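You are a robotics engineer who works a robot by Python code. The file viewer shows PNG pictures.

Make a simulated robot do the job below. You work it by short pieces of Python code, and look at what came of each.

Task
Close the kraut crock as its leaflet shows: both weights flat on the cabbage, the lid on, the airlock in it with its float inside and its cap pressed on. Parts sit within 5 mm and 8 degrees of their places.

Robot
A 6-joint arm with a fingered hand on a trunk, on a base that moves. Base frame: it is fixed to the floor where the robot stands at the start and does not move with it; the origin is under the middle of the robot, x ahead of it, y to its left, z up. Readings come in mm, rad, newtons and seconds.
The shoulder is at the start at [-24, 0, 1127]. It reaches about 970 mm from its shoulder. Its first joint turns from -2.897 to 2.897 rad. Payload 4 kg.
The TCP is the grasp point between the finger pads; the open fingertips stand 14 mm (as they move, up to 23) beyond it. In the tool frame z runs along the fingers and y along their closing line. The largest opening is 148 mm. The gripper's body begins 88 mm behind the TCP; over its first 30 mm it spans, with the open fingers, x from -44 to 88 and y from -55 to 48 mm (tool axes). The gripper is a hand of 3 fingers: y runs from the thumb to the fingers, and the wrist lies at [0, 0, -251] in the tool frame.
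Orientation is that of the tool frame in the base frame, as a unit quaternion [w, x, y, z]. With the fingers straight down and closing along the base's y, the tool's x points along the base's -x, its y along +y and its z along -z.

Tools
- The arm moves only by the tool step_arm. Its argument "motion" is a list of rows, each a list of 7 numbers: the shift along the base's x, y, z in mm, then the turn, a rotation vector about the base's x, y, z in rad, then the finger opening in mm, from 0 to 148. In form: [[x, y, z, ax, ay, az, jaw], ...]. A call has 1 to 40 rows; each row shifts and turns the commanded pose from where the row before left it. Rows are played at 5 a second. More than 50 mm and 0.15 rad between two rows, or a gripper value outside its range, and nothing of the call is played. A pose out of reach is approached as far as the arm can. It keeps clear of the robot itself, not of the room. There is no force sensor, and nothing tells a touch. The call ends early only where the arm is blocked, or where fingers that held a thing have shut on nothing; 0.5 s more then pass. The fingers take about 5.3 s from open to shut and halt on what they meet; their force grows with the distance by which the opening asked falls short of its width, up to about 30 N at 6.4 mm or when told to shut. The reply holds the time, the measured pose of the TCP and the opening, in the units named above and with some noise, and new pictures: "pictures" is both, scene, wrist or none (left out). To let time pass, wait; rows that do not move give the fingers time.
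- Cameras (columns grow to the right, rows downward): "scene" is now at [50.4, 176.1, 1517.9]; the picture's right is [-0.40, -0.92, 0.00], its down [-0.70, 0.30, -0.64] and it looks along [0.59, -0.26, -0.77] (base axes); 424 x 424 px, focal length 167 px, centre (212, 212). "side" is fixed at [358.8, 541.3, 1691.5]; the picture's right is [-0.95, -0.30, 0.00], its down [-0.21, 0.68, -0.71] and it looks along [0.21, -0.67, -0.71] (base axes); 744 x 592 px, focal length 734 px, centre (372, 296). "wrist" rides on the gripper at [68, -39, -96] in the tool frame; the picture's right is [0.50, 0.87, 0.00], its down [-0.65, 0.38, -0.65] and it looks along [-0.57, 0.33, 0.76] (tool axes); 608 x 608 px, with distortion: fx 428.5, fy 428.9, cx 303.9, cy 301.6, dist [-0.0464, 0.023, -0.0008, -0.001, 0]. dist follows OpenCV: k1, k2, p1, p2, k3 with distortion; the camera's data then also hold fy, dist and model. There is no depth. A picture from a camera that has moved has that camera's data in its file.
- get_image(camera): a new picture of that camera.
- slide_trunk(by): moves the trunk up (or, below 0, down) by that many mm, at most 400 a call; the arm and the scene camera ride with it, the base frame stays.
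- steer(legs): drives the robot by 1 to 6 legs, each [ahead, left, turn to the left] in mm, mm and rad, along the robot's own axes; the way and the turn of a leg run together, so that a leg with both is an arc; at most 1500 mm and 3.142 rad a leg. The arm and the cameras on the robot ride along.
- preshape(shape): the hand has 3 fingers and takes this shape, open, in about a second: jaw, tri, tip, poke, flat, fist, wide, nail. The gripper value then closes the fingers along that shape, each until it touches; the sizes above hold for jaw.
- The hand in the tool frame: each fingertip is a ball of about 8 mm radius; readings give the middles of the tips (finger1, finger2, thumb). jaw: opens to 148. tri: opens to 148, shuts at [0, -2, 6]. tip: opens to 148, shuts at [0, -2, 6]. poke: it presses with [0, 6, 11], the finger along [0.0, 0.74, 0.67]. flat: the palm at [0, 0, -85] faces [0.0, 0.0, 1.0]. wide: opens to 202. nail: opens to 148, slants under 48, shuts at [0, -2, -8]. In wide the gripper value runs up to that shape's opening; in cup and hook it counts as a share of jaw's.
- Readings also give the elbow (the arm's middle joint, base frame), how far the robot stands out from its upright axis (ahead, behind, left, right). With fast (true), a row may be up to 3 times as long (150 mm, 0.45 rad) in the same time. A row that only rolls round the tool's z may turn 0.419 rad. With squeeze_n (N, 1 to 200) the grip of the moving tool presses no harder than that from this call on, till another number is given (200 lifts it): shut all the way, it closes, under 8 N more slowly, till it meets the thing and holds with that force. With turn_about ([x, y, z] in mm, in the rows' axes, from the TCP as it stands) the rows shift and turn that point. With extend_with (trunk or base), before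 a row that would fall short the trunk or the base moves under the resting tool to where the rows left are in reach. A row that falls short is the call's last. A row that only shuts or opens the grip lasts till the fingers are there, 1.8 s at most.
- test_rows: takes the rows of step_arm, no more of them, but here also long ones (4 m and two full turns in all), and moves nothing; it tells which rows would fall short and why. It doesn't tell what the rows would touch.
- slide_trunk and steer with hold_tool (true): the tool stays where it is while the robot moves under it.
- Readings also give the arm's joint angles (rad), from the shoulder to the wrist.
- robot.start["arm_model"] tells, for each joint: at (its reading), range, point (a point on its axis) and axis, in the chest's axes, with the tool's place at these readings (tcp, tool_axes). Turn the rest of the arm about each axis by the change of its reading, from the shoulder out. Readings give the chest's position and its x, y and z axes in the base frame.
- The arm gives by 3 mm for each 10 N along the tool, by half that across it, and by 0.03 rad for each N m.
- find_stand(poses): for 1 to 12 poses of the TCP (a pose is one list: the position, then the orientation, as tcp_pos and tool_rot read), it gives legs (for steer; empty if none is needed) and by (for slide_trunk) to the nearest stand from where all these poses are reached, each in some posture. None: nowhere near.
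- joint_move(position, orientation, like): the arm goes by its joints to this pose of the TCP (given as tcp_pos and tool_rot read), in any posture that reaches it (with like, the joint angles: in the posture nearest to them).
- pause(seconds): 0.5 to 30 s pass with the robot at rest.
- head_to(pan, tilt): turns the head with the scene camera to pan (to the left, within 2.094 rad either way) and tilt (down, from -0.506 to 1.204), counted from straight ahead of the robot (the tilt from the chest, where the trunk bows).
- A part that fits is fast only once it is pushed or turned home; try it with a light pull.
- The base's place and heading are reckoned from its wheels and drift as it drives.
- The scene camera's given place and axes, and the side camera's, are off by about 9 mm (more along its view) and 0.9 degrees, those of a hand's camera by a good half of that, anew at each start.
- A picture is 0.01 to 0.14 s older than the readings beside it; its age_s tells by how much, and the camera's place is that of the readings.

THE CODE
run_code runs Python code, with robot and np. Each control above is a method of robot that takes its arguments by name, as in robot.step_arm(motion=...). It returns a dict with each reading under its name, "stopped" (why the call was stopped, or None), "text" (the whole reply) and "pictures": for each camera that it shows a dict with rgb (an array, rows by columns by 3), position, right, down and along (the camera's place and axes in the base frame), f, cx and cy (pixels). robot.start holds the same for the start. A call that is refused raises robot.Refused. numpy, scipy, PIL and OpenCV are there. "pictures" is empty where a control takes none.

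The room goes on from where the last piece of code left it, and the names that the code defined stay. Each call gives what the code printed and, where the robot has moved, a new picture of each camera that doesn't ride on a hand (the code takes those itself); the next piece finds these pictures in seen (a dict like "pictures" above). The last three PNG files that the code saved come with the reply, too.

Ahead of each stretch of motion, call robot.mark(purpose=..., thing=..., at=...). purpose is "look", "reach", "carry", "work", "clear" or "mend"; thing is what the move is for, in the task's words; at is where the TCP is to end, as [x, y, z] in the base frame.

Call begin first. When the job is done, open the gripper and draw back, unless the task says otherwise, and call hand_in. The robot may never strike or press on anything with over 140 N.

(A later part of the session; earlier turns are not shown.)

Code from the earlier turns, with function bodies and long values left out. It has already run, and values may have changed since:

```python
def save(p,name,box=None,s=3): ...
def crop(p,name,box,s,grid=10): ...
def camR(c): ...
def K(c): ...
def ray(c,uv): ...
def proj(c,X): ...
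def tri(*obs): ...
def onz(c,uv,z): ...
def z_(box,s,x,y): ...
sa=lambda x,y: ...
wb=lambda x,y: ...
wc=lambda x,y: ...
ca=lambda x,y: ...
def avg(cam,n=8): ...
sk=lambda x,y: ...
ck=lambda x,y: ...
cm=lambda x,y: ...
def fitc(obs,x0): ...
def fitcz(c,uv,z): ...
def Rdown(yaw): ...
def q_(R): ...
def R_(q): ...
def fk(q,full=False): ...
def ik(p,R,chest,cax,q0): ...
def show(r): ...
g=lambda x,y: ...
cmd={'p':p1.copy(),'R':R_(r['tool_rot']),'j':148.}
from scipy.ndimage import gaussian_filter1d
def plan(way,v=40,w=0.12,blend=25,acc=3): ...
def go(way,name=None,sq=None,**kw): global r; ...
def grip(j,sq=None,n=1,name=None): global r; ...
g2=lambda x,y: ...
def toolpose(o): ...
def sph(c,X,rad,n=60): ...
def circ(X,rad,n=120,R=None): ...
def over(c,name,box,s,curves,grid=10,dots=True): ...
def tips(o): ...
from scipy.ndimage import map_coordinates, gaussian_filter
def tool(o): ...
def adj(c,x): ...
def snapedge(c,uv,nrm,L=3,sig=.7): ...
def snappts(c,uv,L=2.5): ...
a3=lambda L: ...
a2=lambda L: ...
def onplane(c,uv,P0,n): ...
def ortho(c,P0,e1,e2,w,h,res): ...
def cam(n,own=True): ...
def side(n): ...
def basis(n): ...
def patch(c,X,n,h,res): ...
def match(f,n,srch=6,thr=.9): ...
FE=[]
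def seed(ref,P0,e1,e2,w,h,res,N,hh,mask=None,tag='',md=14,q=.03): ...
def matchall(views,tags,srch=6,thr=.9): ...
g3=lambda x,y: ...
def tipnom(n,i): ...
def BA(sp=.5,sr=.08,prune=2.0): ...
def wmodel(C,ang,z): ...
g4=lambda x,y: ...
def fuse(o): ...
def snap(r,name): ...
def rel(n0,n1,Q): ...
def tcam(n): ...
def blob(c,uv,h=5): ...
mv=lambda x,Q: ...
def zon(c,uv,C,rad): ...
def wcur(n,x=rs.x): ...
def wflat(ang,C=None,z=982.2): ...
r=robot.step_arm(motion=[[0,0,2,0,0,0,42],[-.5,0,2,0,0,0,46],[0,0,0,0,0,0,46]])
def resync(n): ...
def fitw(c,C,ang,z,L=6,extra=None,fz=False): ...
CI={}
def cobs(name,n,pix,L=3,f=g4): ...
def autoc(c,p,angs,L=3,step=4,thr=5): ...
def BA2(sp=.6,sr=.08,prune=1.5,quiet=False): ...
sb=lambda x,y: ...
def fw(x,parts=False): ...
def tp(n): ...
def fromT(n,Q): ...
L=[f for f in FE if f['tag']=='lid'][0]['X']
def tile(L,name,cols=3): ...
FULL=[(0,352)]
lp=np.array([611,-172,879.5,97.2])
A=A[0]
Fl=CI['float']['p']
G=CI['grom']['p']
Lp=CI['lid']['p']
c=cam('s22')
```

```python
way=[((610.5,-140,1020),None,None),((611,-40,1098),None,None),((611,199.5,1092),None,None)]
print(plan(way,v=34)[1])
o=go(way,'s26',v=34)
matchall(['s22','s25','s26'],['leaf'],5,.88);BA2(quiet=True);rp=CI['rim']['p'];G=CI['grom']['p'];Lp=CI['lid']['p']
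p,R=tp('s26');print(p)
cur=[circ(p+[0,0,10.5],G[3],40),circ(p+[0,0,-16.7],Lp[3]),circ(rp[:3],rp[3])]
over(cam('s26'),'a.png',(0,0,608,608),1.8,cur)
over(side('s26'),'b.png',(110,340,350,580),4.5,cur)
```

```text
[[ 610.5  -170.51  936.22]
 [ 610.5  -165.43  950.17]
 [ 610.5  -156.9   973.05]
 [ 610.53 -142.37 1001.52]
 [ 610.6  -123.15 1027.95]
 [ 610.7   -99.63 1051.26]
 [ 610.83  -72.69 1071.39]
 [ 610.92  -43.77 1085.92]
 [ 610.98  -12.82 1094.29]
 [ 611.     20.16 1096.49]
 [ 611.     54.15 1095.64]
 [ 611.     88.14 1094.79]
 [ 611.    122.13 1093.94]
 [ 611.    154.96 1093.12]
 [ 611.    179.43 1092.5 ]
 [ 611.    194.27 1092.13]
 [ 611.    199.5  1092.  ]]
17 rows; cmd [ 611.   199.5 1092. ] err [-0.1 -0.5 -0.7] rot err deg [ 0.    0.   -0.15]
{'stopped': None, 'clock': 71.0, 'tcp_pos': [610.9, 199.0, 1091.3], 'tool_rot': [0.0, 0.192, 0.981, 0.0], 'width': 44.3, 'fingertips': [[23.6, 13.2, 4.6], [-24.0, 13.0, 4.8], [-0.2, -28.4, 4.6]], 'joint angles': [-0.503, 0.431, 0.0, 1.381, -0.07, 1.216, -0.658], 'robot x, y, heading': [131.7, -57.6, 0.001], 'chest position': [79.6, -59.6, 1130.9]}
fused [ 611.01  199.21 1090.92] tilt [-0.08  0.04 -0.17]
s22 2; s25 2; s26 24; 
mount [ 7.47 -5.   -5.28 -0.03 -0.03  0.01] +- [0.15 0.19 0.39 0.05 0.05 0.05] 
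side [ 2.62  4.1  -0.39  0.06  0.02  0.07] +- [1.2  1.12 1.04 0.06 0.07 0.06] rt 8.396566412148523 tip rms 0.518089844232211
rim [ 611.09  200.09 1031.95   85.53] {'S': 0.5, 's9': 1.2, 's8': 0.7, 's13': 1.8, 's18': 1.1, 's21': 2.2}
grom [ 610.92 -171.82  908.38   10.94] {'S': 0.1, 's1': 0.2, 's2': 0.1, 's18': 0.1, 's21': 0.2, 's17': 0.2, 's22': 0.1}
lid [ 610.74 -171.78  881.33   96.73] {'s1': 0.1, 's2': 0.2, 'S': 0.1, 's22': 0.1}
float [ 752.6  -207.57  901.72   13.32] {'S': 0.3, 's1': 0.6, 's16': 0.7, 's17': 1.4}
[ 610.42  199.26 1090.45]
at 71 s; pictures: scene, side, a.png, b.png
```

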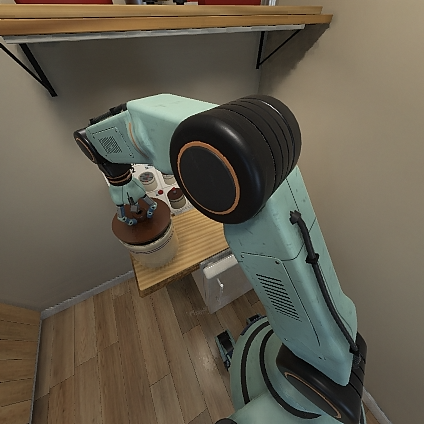

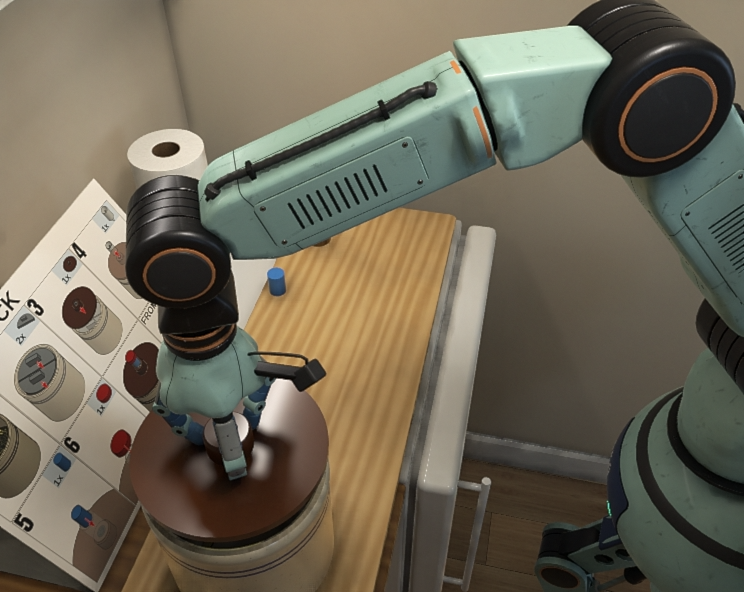

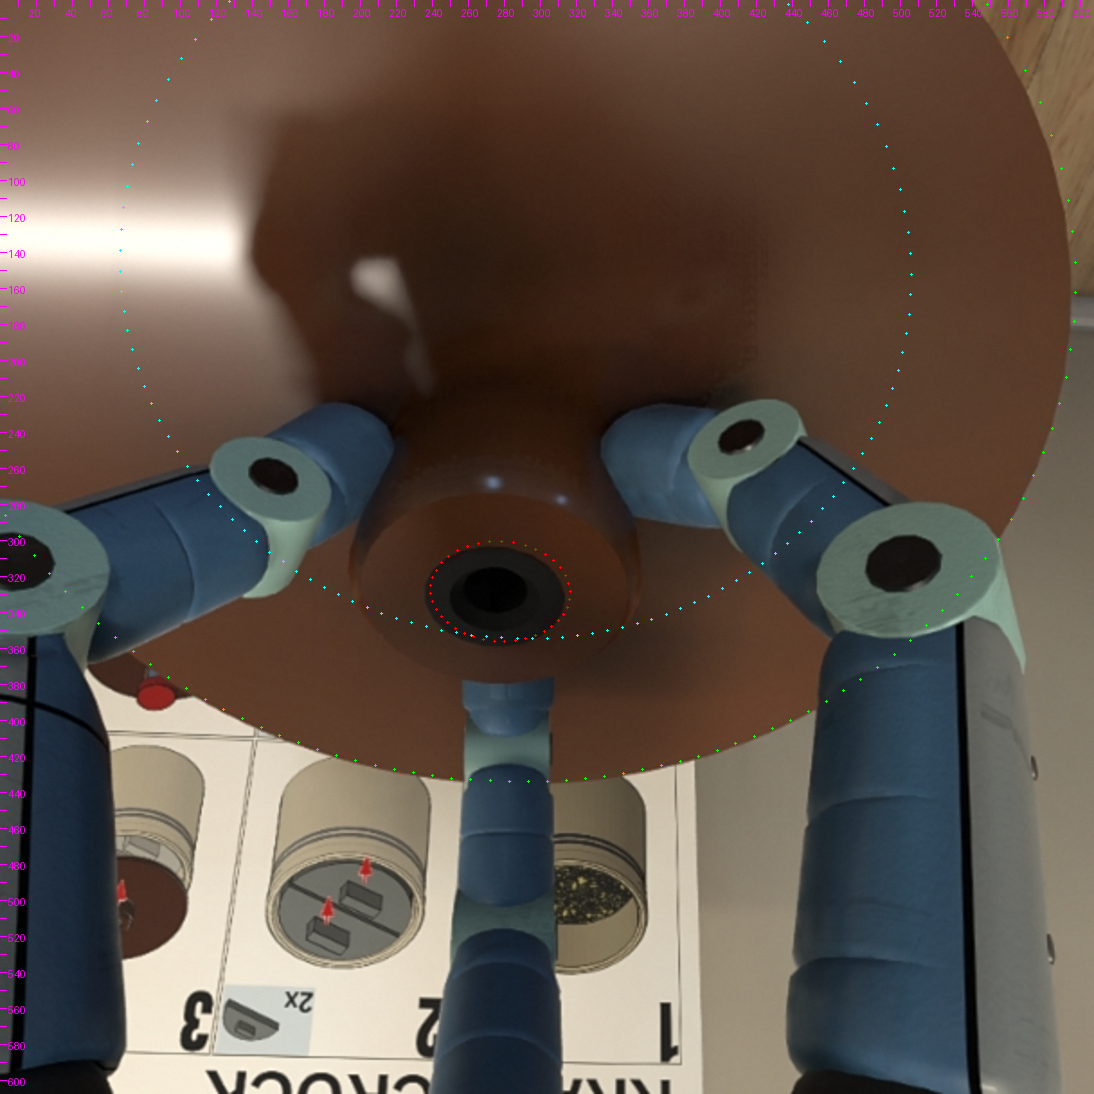

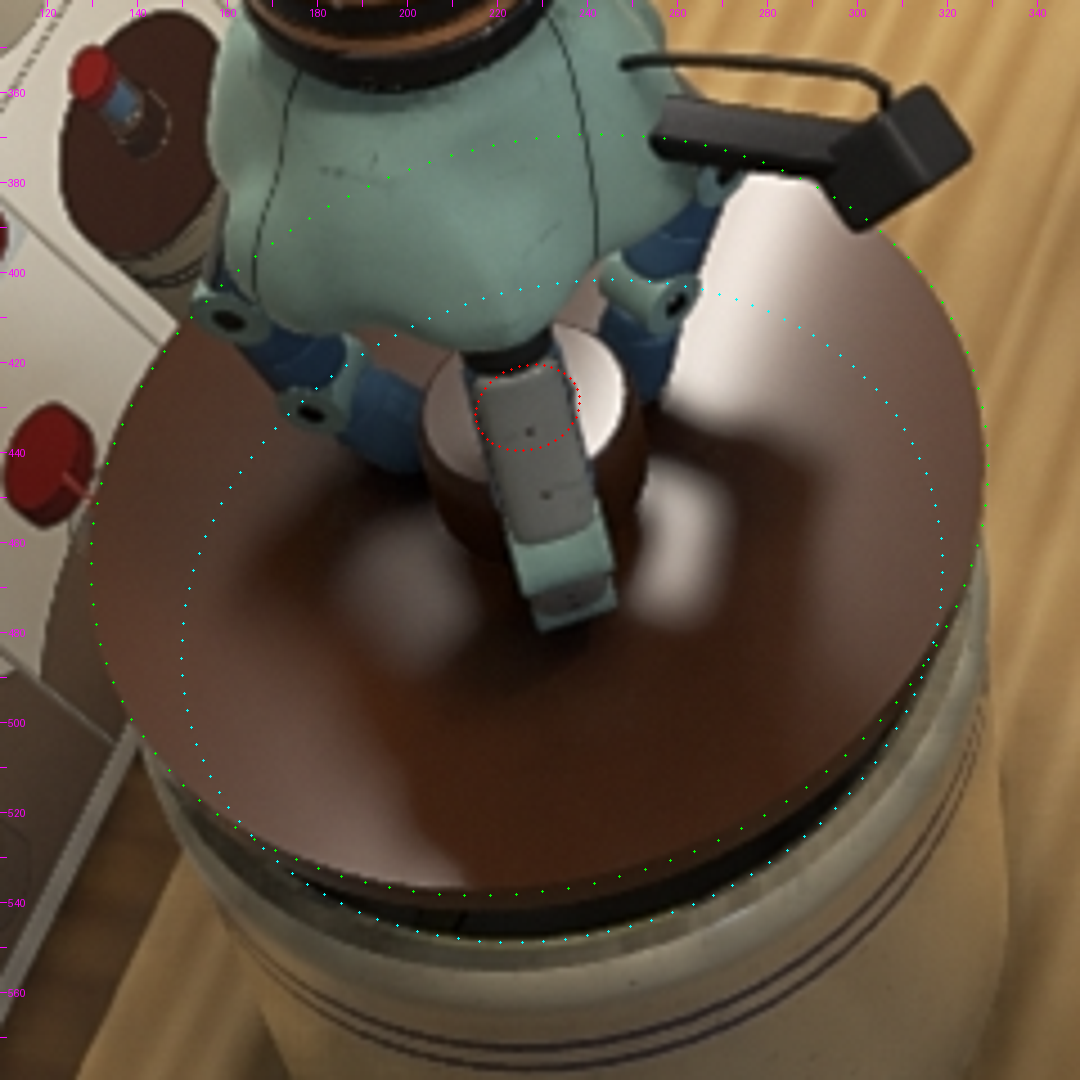

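```python
lp=np.r_[p+[0.5,-.5,-16.5],96.7]
lid26=[(side('s26'),autoc(side('s26'),lp,[(-5,110),(-150,-100)],1.5,5)),(cam('s26'),autoc(cam('s26'),lp,[(-30,-3),(20,42),(80,130)],3,5))]
x,e=fitc(lid26,lp);print(x,e)
d=rp[:2]-x[:2];print(d)
o=go([((*(cmd['p'][:2]+d),1078),None,None,8),((*(cmd['p'][:2]+d),1056.5),None,None,5)],'s27',acc=1.5)
p,R=tp('s27')
cur=[circ([*rp[:2],p[2]+10.5],G[3],40),circ([*rp[:2],p[2]-16.5],Lp[3])]
over(cam('s27'),'a.png',(0,0,608,608),1.8,cur)
over(side('s27'),'b.png',(110,350,350,590),4.5,cur)
```

```text
[ 611.21  199.04 1074.41   96.44] 0.25675592386549173
[-0.12  1.05]
8 rows; cmd [ 610.88  200.55 1056.5 ] err [0.42 0.55 2.3 ] rot err deg [-0.02 -0.11 -0.15]
{'stopped': None, 'clock': 72.8, 'tcp_pos': [611.3, 201.1, 1058.8], 'tool_rot': [0.001, 0.192, 0.981, 0.0], 'width': 44.5, 'fingertips': [[23.6, 13.2, 4.6], [-23.8, 13.3, 4.3], [-0.2, -28.4, 4.6]], 'joint angles': [-0.499, 0.463, 0.0, 1.424, -0.072, 1.141, -0.654], 'robot x, y, heading': [131.7, -57.7, 0.001], 'chest position': [79.1, -59.8, 1131.0]}
fused [ 611.42  201.18 1058.81] tilt [-0.12 -0.04 -0.2 ]
at 73 s; pictures: scene, side, a.png, b.png
```

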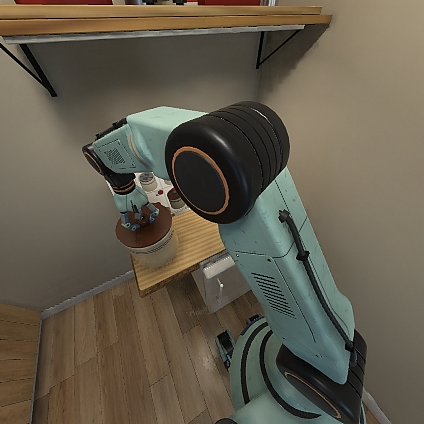

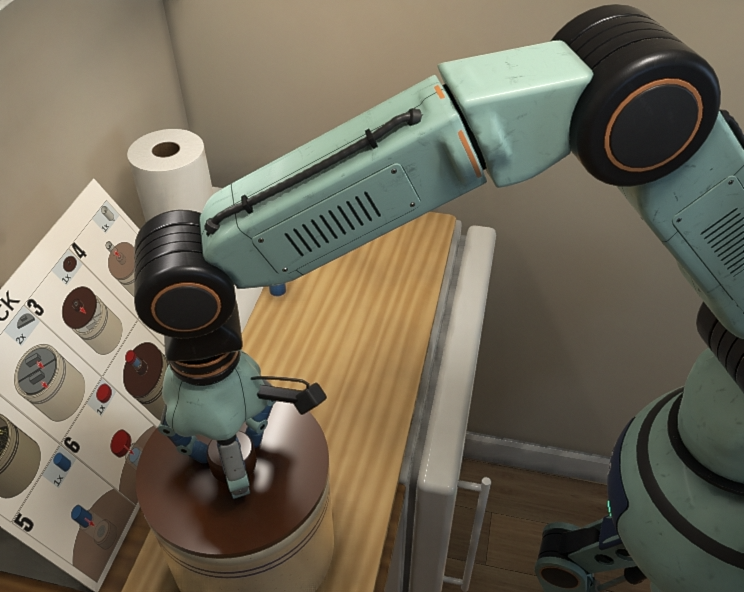

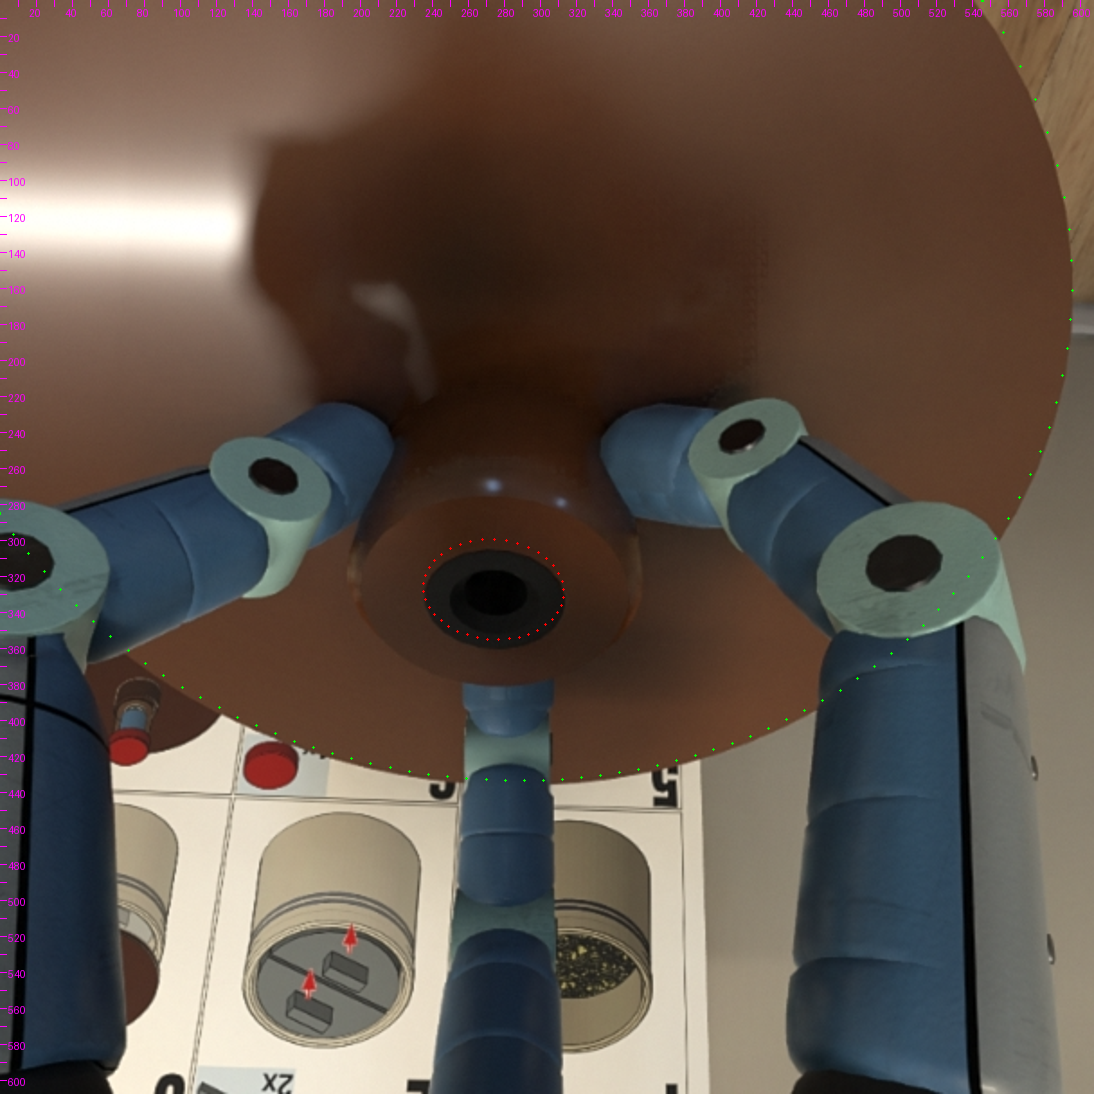

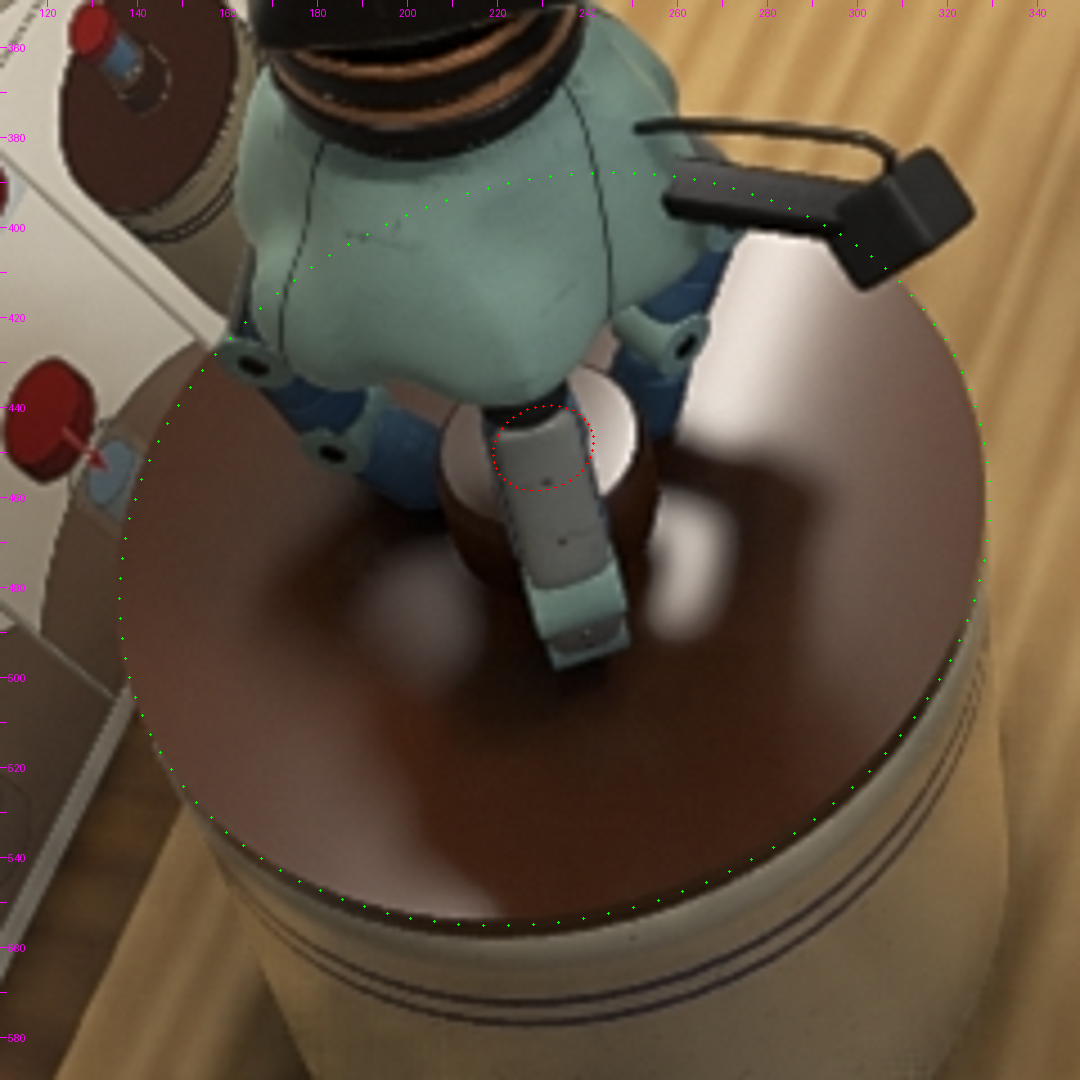

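```python
print(r['stands out'])
robot.mark(purpose='clear',thing='lid',at=[611,200,1110])
grip(62)
o=go([((611,199,1112),Rdown(-18),62)],'s28',v=26,acc=2)
matchall(['s27','s28'],['leaf'],5,.88)
G2=np.array([611.5,200.5,1070.3,10.95]);L2=np.array([611.5,200.5,1043.2,96.7])
CI['grom2']={'p':G2,'obs':{n:autoc(cam(n),G2,FULL,4,8) for n in('s28',)}}
CI['lid2']={'p':L2,'obs':{'s28':autoc(cam('s28'),L2,[(-115,-65),(-30,45),(85,130)],3,6),'S':autoc(side('s28'),L2,[(-30,30),(-150,-110)],1.5,5)}}
CI['grom2']['obs']['s27']=autoc(cam('s27'),G2,FULL,4,8,3)
BA2(quiet=True);G2=CI['grom2']['p'];L2=CI['lid2']['p']
cur=[circ(G2[:3],G2[3],40),circ(L2[:3],L2[3])]
over(cam('s28'),'a.png',(0,0,608,608),1.8,cur)
over(side('s28'),'b.png',(110,350,350,590),4.5,cur)
Cp=tri((cam('s1'),g(231,556.5)),(cam('S'),(317.5,207)));print(Cp);Cp=Cp[0]
tile([(cam(n),Cp,40,[circ(Cp,22,30),circ([*Cp[:2],865],22,30)]) for n in('S','s1','s14','s16','s17')],'c.png')
```

```text
[548.0, 277.0, 356.0, 260.0]
{'stopped': None, 'clock': 74.1, 'tcp_pos': [611.4, 201.1, 1059.1], 'tool_rot': [0.001, 0.193, 0.981, 0.001], 'width': 67.1, 'fingertips': [[34.8, 19.5, 4.9], [-34.1, 20.1, 5.3], [0.1, -42.1, 6.9]], 'joint angles': [-0.499, 0.461, 0.0, 1.426, -0.07, 1.138, -0.656], 'robot x, y, heading': [131.7, -57.7, 0.001], 'chest position': [78.6, -59.7, 1131.9]}
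5 rows; cmd [ 611.  199. 1112.] err [-0.7 -0.1 -1.8] rot err deg [-0.13 -0.1   0.05]
{'stopped': None, 'clock': 75.8, 'tcp_pos': [610.3, 198.9, 1110.2], 'tool_rot': [0.001, 0.156, 0.988, -0.001], 'width': 62.1, 'fingertips': [[33.8, 18.4, 6.1], [-34.2, 19.4, 5.9], [-0.5, -38.7, 6.4]], 'joint angles': [-0.506, 0.417, 0.0, 1.346, -0.07, 1.264, -0.731], 'robot x, y, heading': [131.7, -57.6, 0.001], 'chest position': [79.1, -59.2, 1131.9]}
fused [ 610.29  199.27 1110.29] tilt [-0.12 -0.09  0.11]
s27 21; s28 36; 
mount [ 7.46 -5.02 -5.26 -0.03 -0.02 -0.  ] +- [0.15 0.19 0.38 0.05 0.05 0.04] 
side [ 2.67  4.07 -0.43  0.06  0.01  0.07] +- [1.09 1.02 1.   0.05 0.07 0.06] rt 8.398509593169257 tip rms 0.516120591376926
rim [ 611.1   200.15 1031.93   85.54] {'S': 0.5, 's9': 1.2, 's8': 0.7, 's13': 1.8, 's18': 1.1, 's21': 2.2}
grom [ 610.95 -171.77  908.34   10.94] {'S': 0.1, 's1': 0.2, 's2': 0.1, 's18': 0.1, 's21': 0.1, 's17': 0.2, 's22': 0.1}
lid [ 610.77 -171.72  881.28   96.73] {'s1': 0.1, 's2': 0.2, 'S': 0.1, 's22': 0.1}
float [ 752.65 -207.5   901.68   13.32] {'S': 0.3, 's1': 0.6, 's16': 0.7, 's17': 1.4}
grom2 [ 611.99  199.64 1070.31   10.98] {'s28': 0.1, 's27': 0.2}
lid2 [ 611.78  199.76 1042.98   96.92] {'s28': 0.8, 'S': 0.3}
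(array([ 759.76, -413.19,  875.08]), array([1.01, 1.01]))
at 76 s; pictures: scene, side, a.png, b.png, c.png
```

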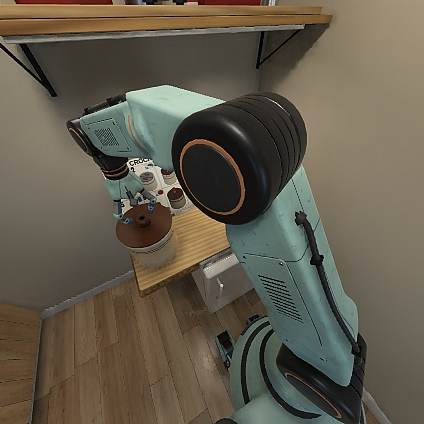

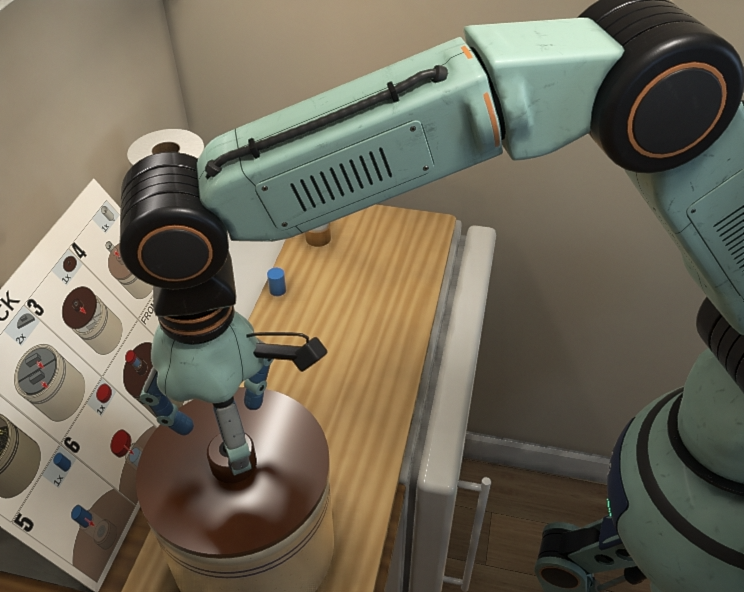

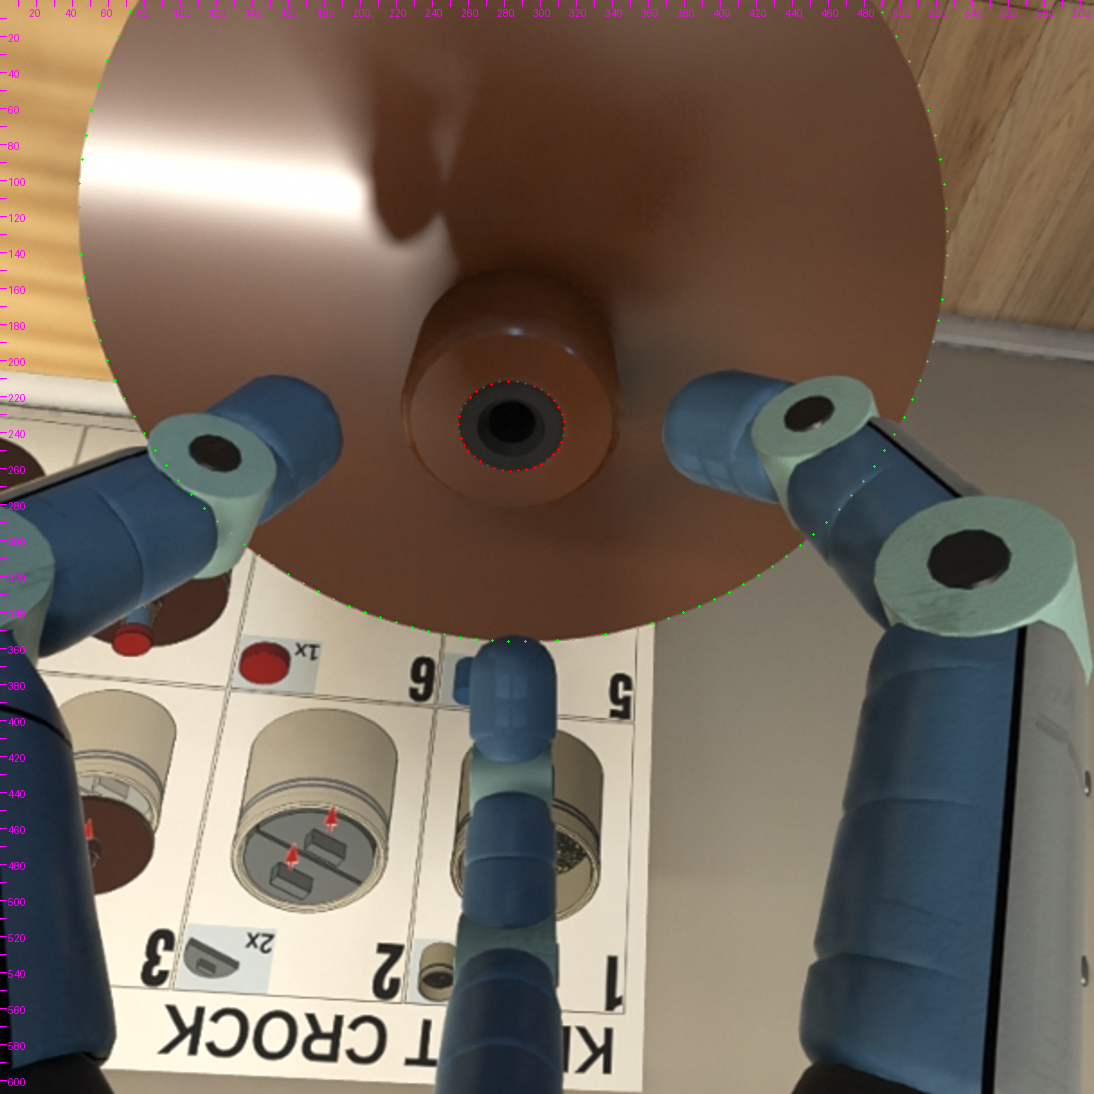

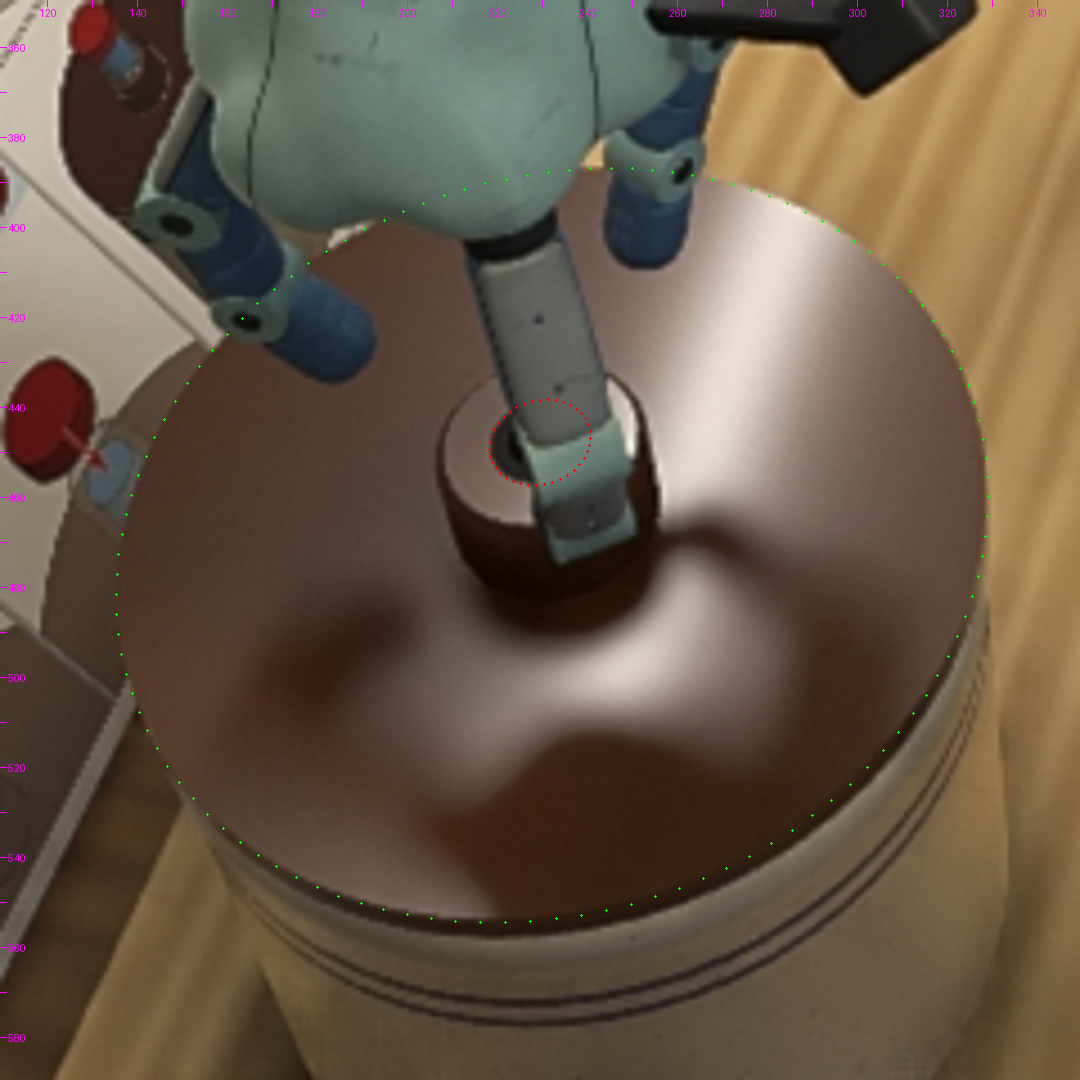

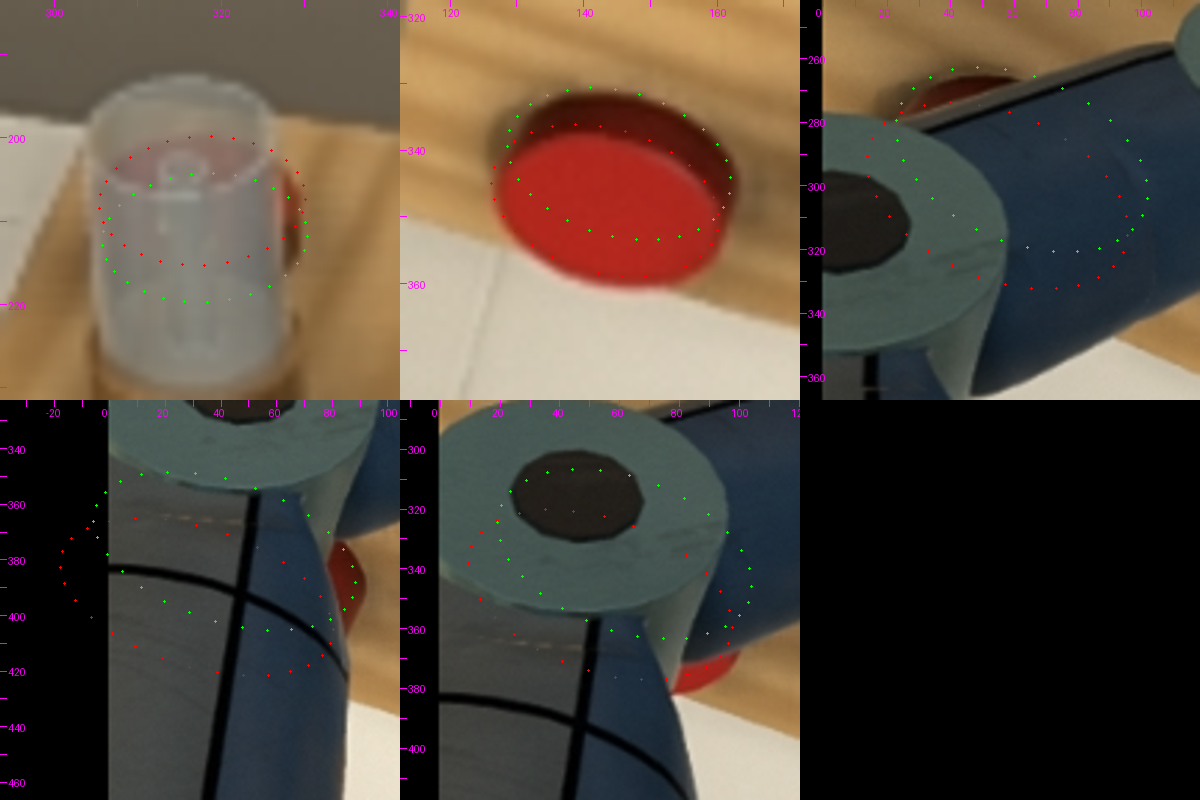

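```python
way=[((650,20,1105),Rdown(-6),60),((728,-325,1020),Rdown(16),58),((735,-347.5,980),Rdown(18),58,25)]
rows=plan(way,v=44)[0];t=robot.test_rows(motion=rows)['text'];print(t)
if t.startswith('every'):
    robot.mark(purpose='reach',thing='airlock',at=[735,-347.5,927])
    o=go(way,'s29',v=44)
    c=cam('s29')
    over(c,'a.png',(0,0,608,608),1.8,[circ(A,18,40),circ(A-[0,0,49],18,40),circ([*A[:2],865],21,40),circ([760,-412,877],21.5,40)])
    over(side('s29'),'b.png',(110,350,350,590),4.5,cur)
```

```text
every row is in reach
fingertips at the last pose, as now bent (base frame): [[697.0, -339.0, 972.0], [762.0, -317.0, 972.0], [747.0, -384.0, 972.0]]
18 rows; cmd [ 735.  -347.5  980. ] err [0.6 0.9 0.4] rot err deg [ 0.02 -0.11 -0.28]
{'stopped': None, 'clock': 80.0, 'tcp_pos': [735.6, -346.6, 980.4], 'tool_rot': [0.001, -0.154, 0.988, 0.0], 'width': 59.4, 'fingertips': [[32.2, 19.2, 5.7], [-33.0, 19.1, 5.3], [-0.2, -37.5, 4.7]], 'joint angles': [0.445, 0.937, 0.0, 0.763, 0.061, 1.321, -2.335], 'robot x, y, heading': [131.7, -57.7, 0.001], 'chest position': [79.1, -59.3, 1131.9]}
fused [ 735.56 -347.25  979.92] tilt [ 0.06 -0.08 -0.27]
at 80 s; pictures: scene, side, a.png, b.png
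```

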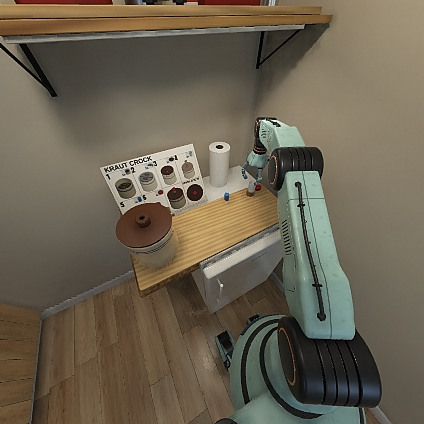

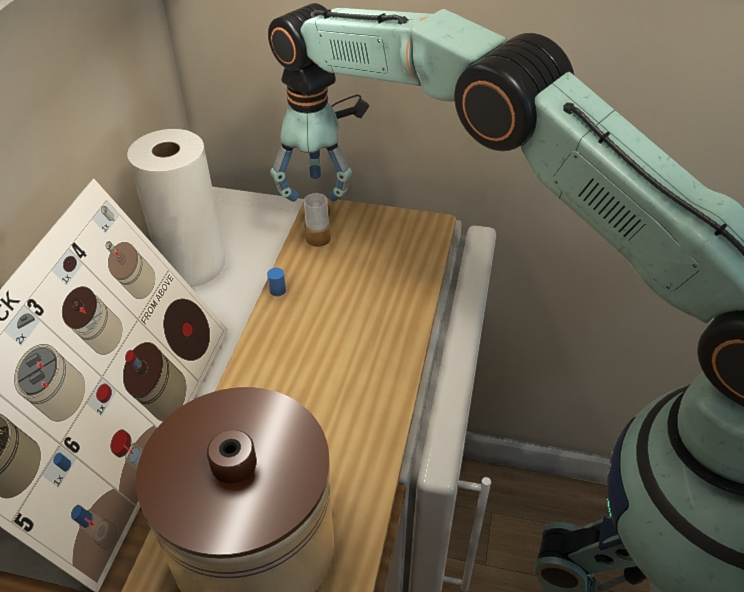

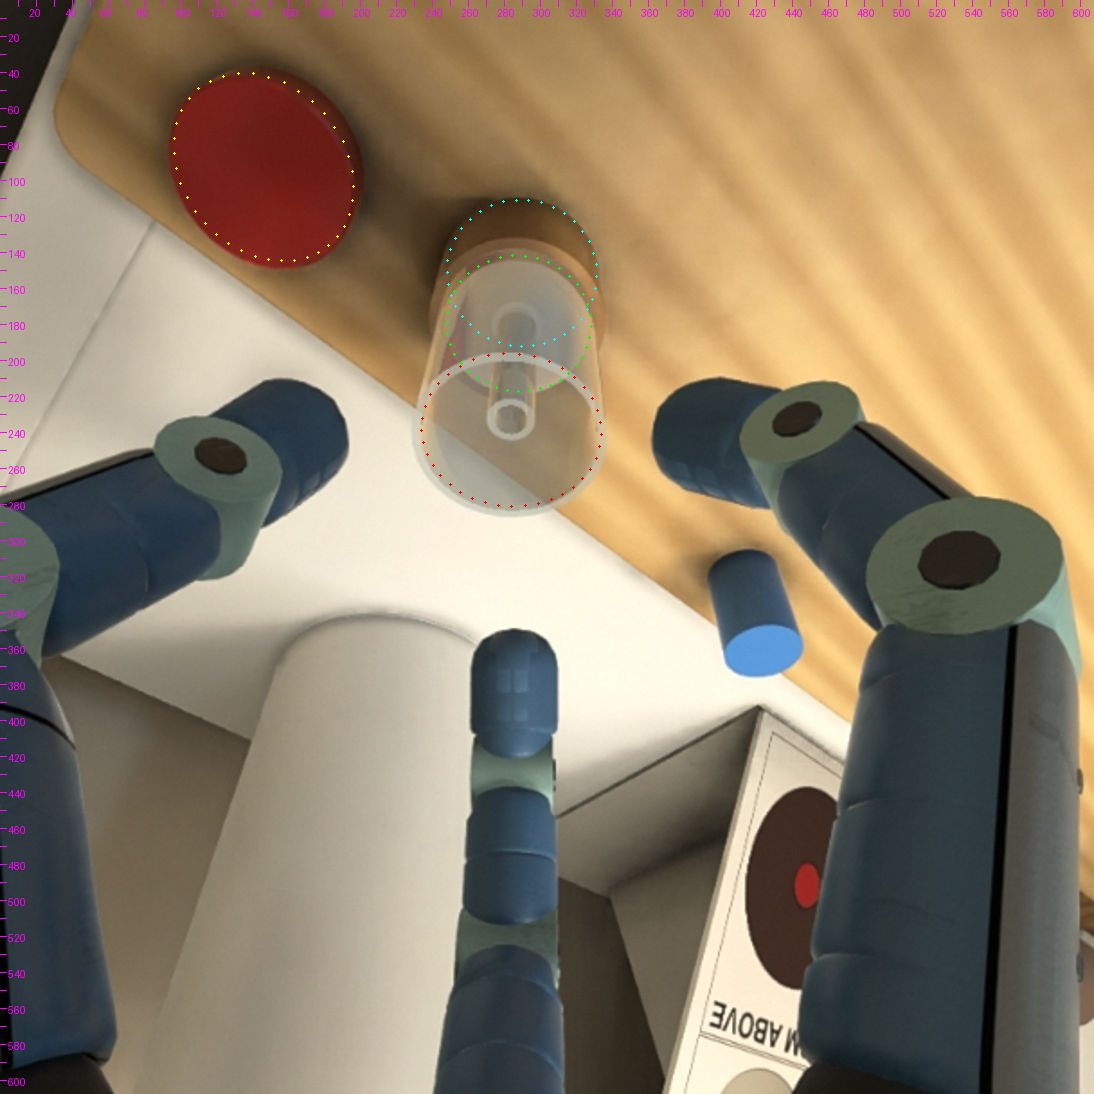

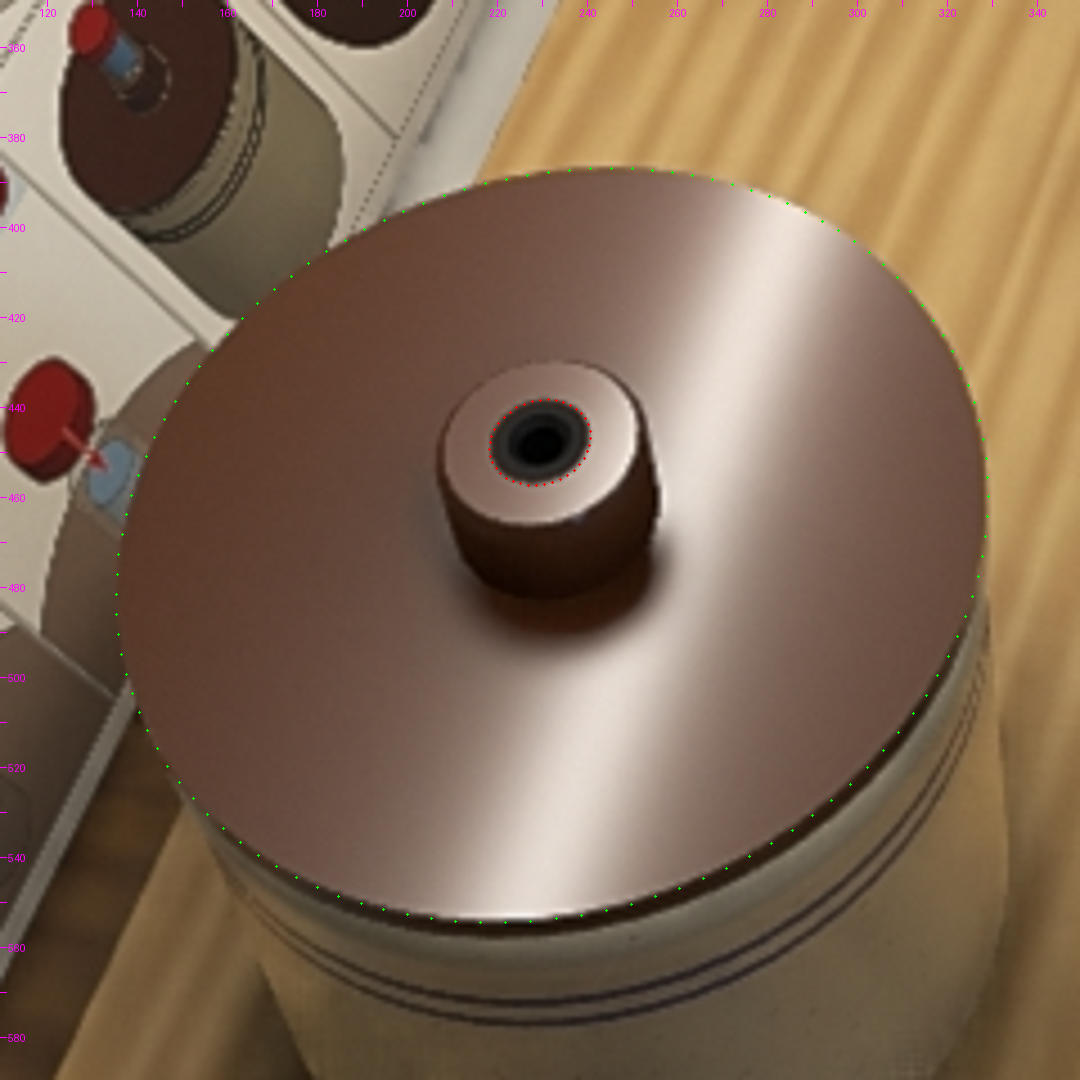

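```python
def ridge(c,Q,L=4,sg=1.3):
    u=proj(c,Q);t=np.gradient(u,axis=0);t/=np.linalg.norm(t,axis=1)[:,None];N=np.c_[-t[:,1],t[:,0]]
    I=c['rgb'].astype(float)@[.1,.3,.6];s=np.arange(-L-6,L+6.01,.125);out=[];st=[]
    for p,n,tt in zip(u,N,t):
        pr=np.mean([map_coordinates(I,(p+k*tt+np.outer(s,n)).T[::-1],order=1,mode='nearest') for k in(-1,0,1)],0)
        d=-gaussian_filter1d(pr-pr.mean(),sg*8,order=2,truncate=5)*(sg*8)**2;d[np.abs(s)>L]=-9;i=d.argmax();out.append(p+s[i]*n);st.append(d[i] if abs(s[i])<L-.2 else 0)
    return np.array(out)[np.array(st)>1.2]
def arc(X,rad,a0,a1,step=6,R=None):
    t=np.radians(np.arange(a0,a1+.1,step));Q=rad*np.c_[np.cos(t),np.sin(t),0*t];return np.array(X)+(Q if R is None else R.apply(Q))
CI['grom2']['obs']['S']=autoc(side('s29'),G2,FULL,1.5,10);CI['lid2']['obs']['S']=autoc(side('s29'),L2,[(-150,30)],1.5,6)
CI['air']={'p':np.r_[A,17.9],'obs':{'s29':ridge(cam('s29'),circ(A+[.5,0,0],17.9,50),4,1.6),'s14':ridge(cam('s14'),arc(A,17.9,150,290),3,1),'s16':ridge(cam('s16'),circ(A,17.9,40),3,1),'s17':ridge(cam('s17'),circ(A,17.9,40),3,1),'S':ridge(cam('S'),circ(A,17.7,30),1.2,.6)}}
cp=np.array([760.5,-411.5,877.5,22.])
CI['cap']={'p':cp,'obs':{'s29':autoc(cam('s29'),cp,[(-110,100)],4,8),'s1':autoc(cam('s1'),cp,[(-80,80)],2,10)}}
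CI['float']['obs']['s29']=autoc(cam('s29'),CI['float']['p'],FULL,3,10)
matchall(['s29'],['leaf'],5,.88);BA2(quiet=True);Ap=CI['air']['p'];A=Ap[:3];cp=CI['cap']['p']
def amodel(A,R=None):
    f=(lambda v:np.array(v,float)) if R is None else R.apply
    return [circ(A,17.9,40,R),circ(A+f([0,0,-49]),18.7,40,R),circ(A+f([0,0,-8]),4,20,R),circ(A+f([0,0,-70]),4.5,16,R)]
print(tp('s29')[0])
tile([(cam(n),A-[0,0,35],45,amodel(A)+[circ([*A[:2],866],21.5,40)]) for n in('s29','s16','s17')]+[(cam('s29'),cp[:3],30,[circ(cp[:3],cp[3],40),circ([*cp[:2],866],cp[3],40)])],'a.png',2)
```

```text
s29 4; 
mount [ 7.49 -5.01 -5.27 -0.03 -0.04 -0.01] +- [0.14 0.18 0.38 0.04 0.04 0.04] 
side [ 2.87  4.72 -0.67  0.1   0.    0.07] +- [0.95 0.9  0.93 0.05 0.06 0.05] rt 8.397054941572376 tip rms 0.5183034934988462
rim [ 611.07  200.16 1031.92   85.58] {'S': 0.6, 's9': 1.2, 's8': 0.7, 's13': 1.8, 's18': 1.1, 's21': 2.2}
grom [ 610.96 -171.85  908.47   10.94] {'S': 0.1, 's1': 0.2, 's2': 0.1, 's18': 0.1, 's21': 0.2, 's17': 0.2, 's22': 0.1}
lid [ 610.78 -171.84  881.41   96.71] {'s1': 0.1, 's2': 0.2, 'S': 0.2, 's22': 0.1}
float [ 752.75 -207.41  901.76   13.39] {'S': 0.3, 's1': 0.6, 's16': 0.7, 's17': 1.4, 's29': 0.6}
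grom2 [ 611.88  199.62 1070.52   10.95] {'s28': 0.1, 's27': 0.2, 'S': 0.1}
lid2 [ 611.69  199.71 1043.17   96.84] {'s28': 0.8, 'S': 0.2}
air [ 735.82 -347.16  946.3    18.48] {'s29': 0.3, 's14': 0.9, 's16': 0.5, 's17': 0.6, 'S': 0.3}
cap [ 761.52 -411.48  876.14   22.43] {'s29': 0.2, 's1': 0.3}
[ 735.56 -347.13  979.45]
at 80 s; pictures: a.png
```

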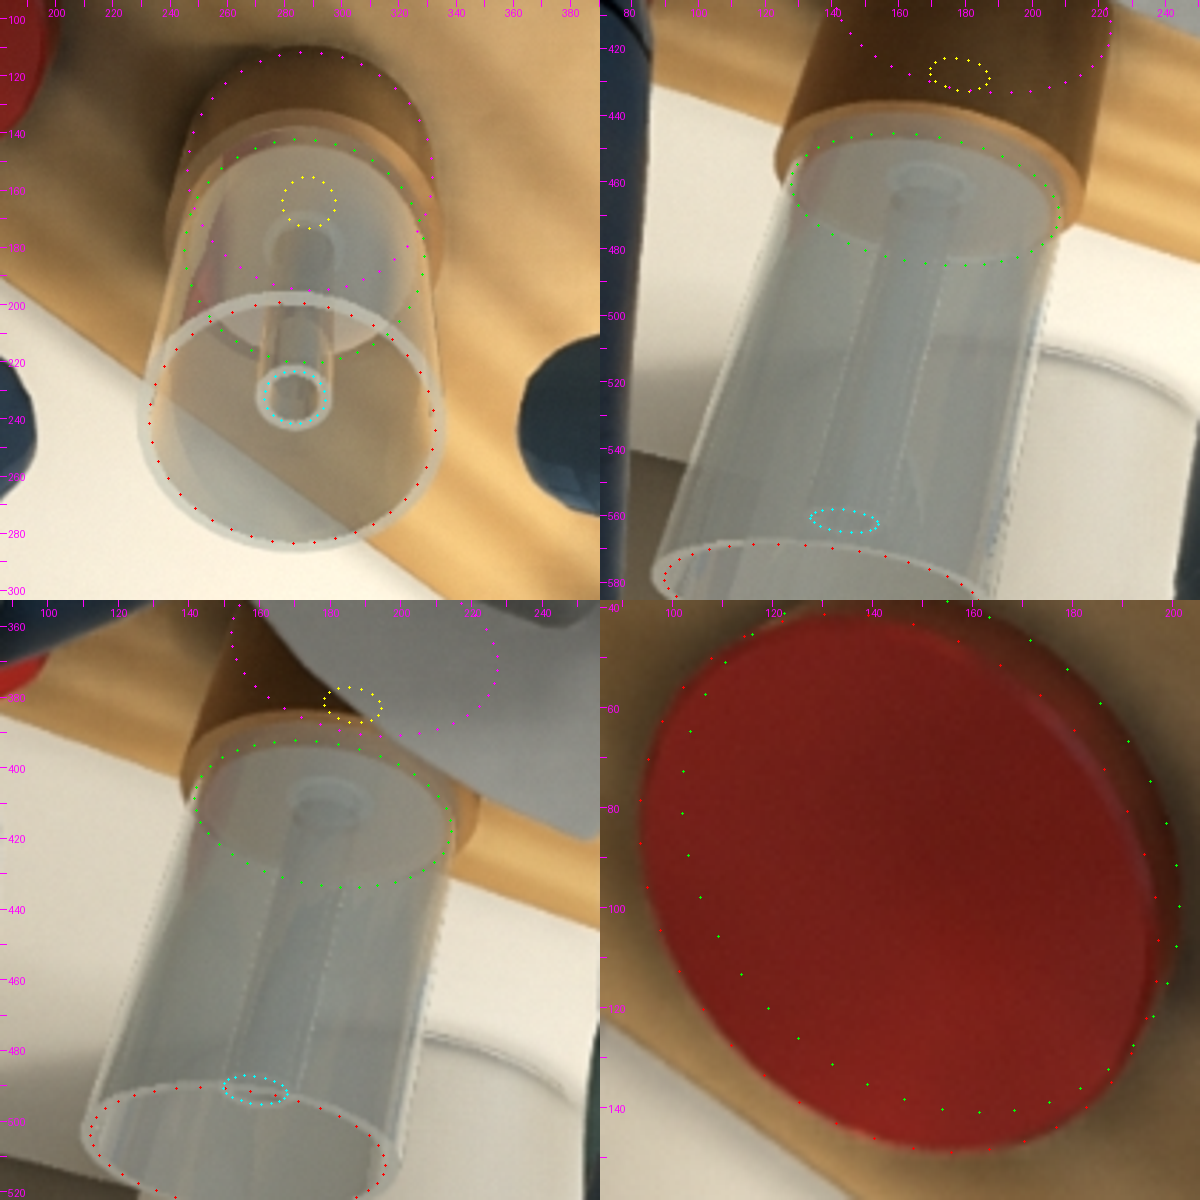

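```python
def amodel(A,R=None):
    f=(lambda v:np.array(v,float)) if R is None else R.apply
    return [circ(A,18.5,40,R),circ(A+f([0,0,-48.3]),17.8,40,R),circ(A+f([0,0,-8]),4.1,20,R),circ(A+f([0,0,-72]),4.5,16,R)]
o=go([((735.3,-347.4,924.5),None,54)],'s30',v=16,acc=2)
o=grip(24,sq=18,n=2,name='s31')
over(cam('s31'),'a.png',(100,120,480,500),3,amodel(A))
```

```text
6 rows; cmd [ 735.3 -347.4  924.5] err [-0.2  0.7 -2.8] rot err deg [ 0.02 -0.11 -0.28]
{'stopped': None, 'clock': 81.6, 'tcp_pos': [735.1, -346.7, 921.7], 'tool_rot': [0.001, -0.154, 0.988, 0.0], 'width': 55.1, 'fingertips': [[29.5, 17.5, 6.2], [-31.0, 17.9, 6.4], [-0.4, -35.0, 6.4]], 'joint angles': [0.44, 0.995, 0.0, 0.815, 0.061, 1.213, -2.337], 'robot x, y, heading': [131.7, -57.7, 0.001], 'chest position': [79.0, -59.3, 1131.9]}
fused [ 735.18 -347.54  922.23] tilt [ 0.05 -0.05 -0.23]
{'stopped': None, 'clock': 82.8, 'tcp_pos': [735.0, -346.8, 921.6], 'tool_rot': [0.001, -0.154, 0.988, 0.0], 'width': 33.1, 'fingertips': [[22.0, 13.0, 5.8], [-20.1, 12.0, 5.4], [-0.2, -23.9, 6.3]], 'joint angles': [0.44, 0.995, 0.0, 0.815, 0.061, 1.213, -2.337], 'robot x, y, heading': [131.7, -57.7, 0.001], 'chest position': [79.1, -59.3, 1131.9]}
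fused [ 735.12 -347.61  922.12] tilt [ 0.04 -0.05 -0.24]
at 83 s; pictures: scene, side, a.png
```

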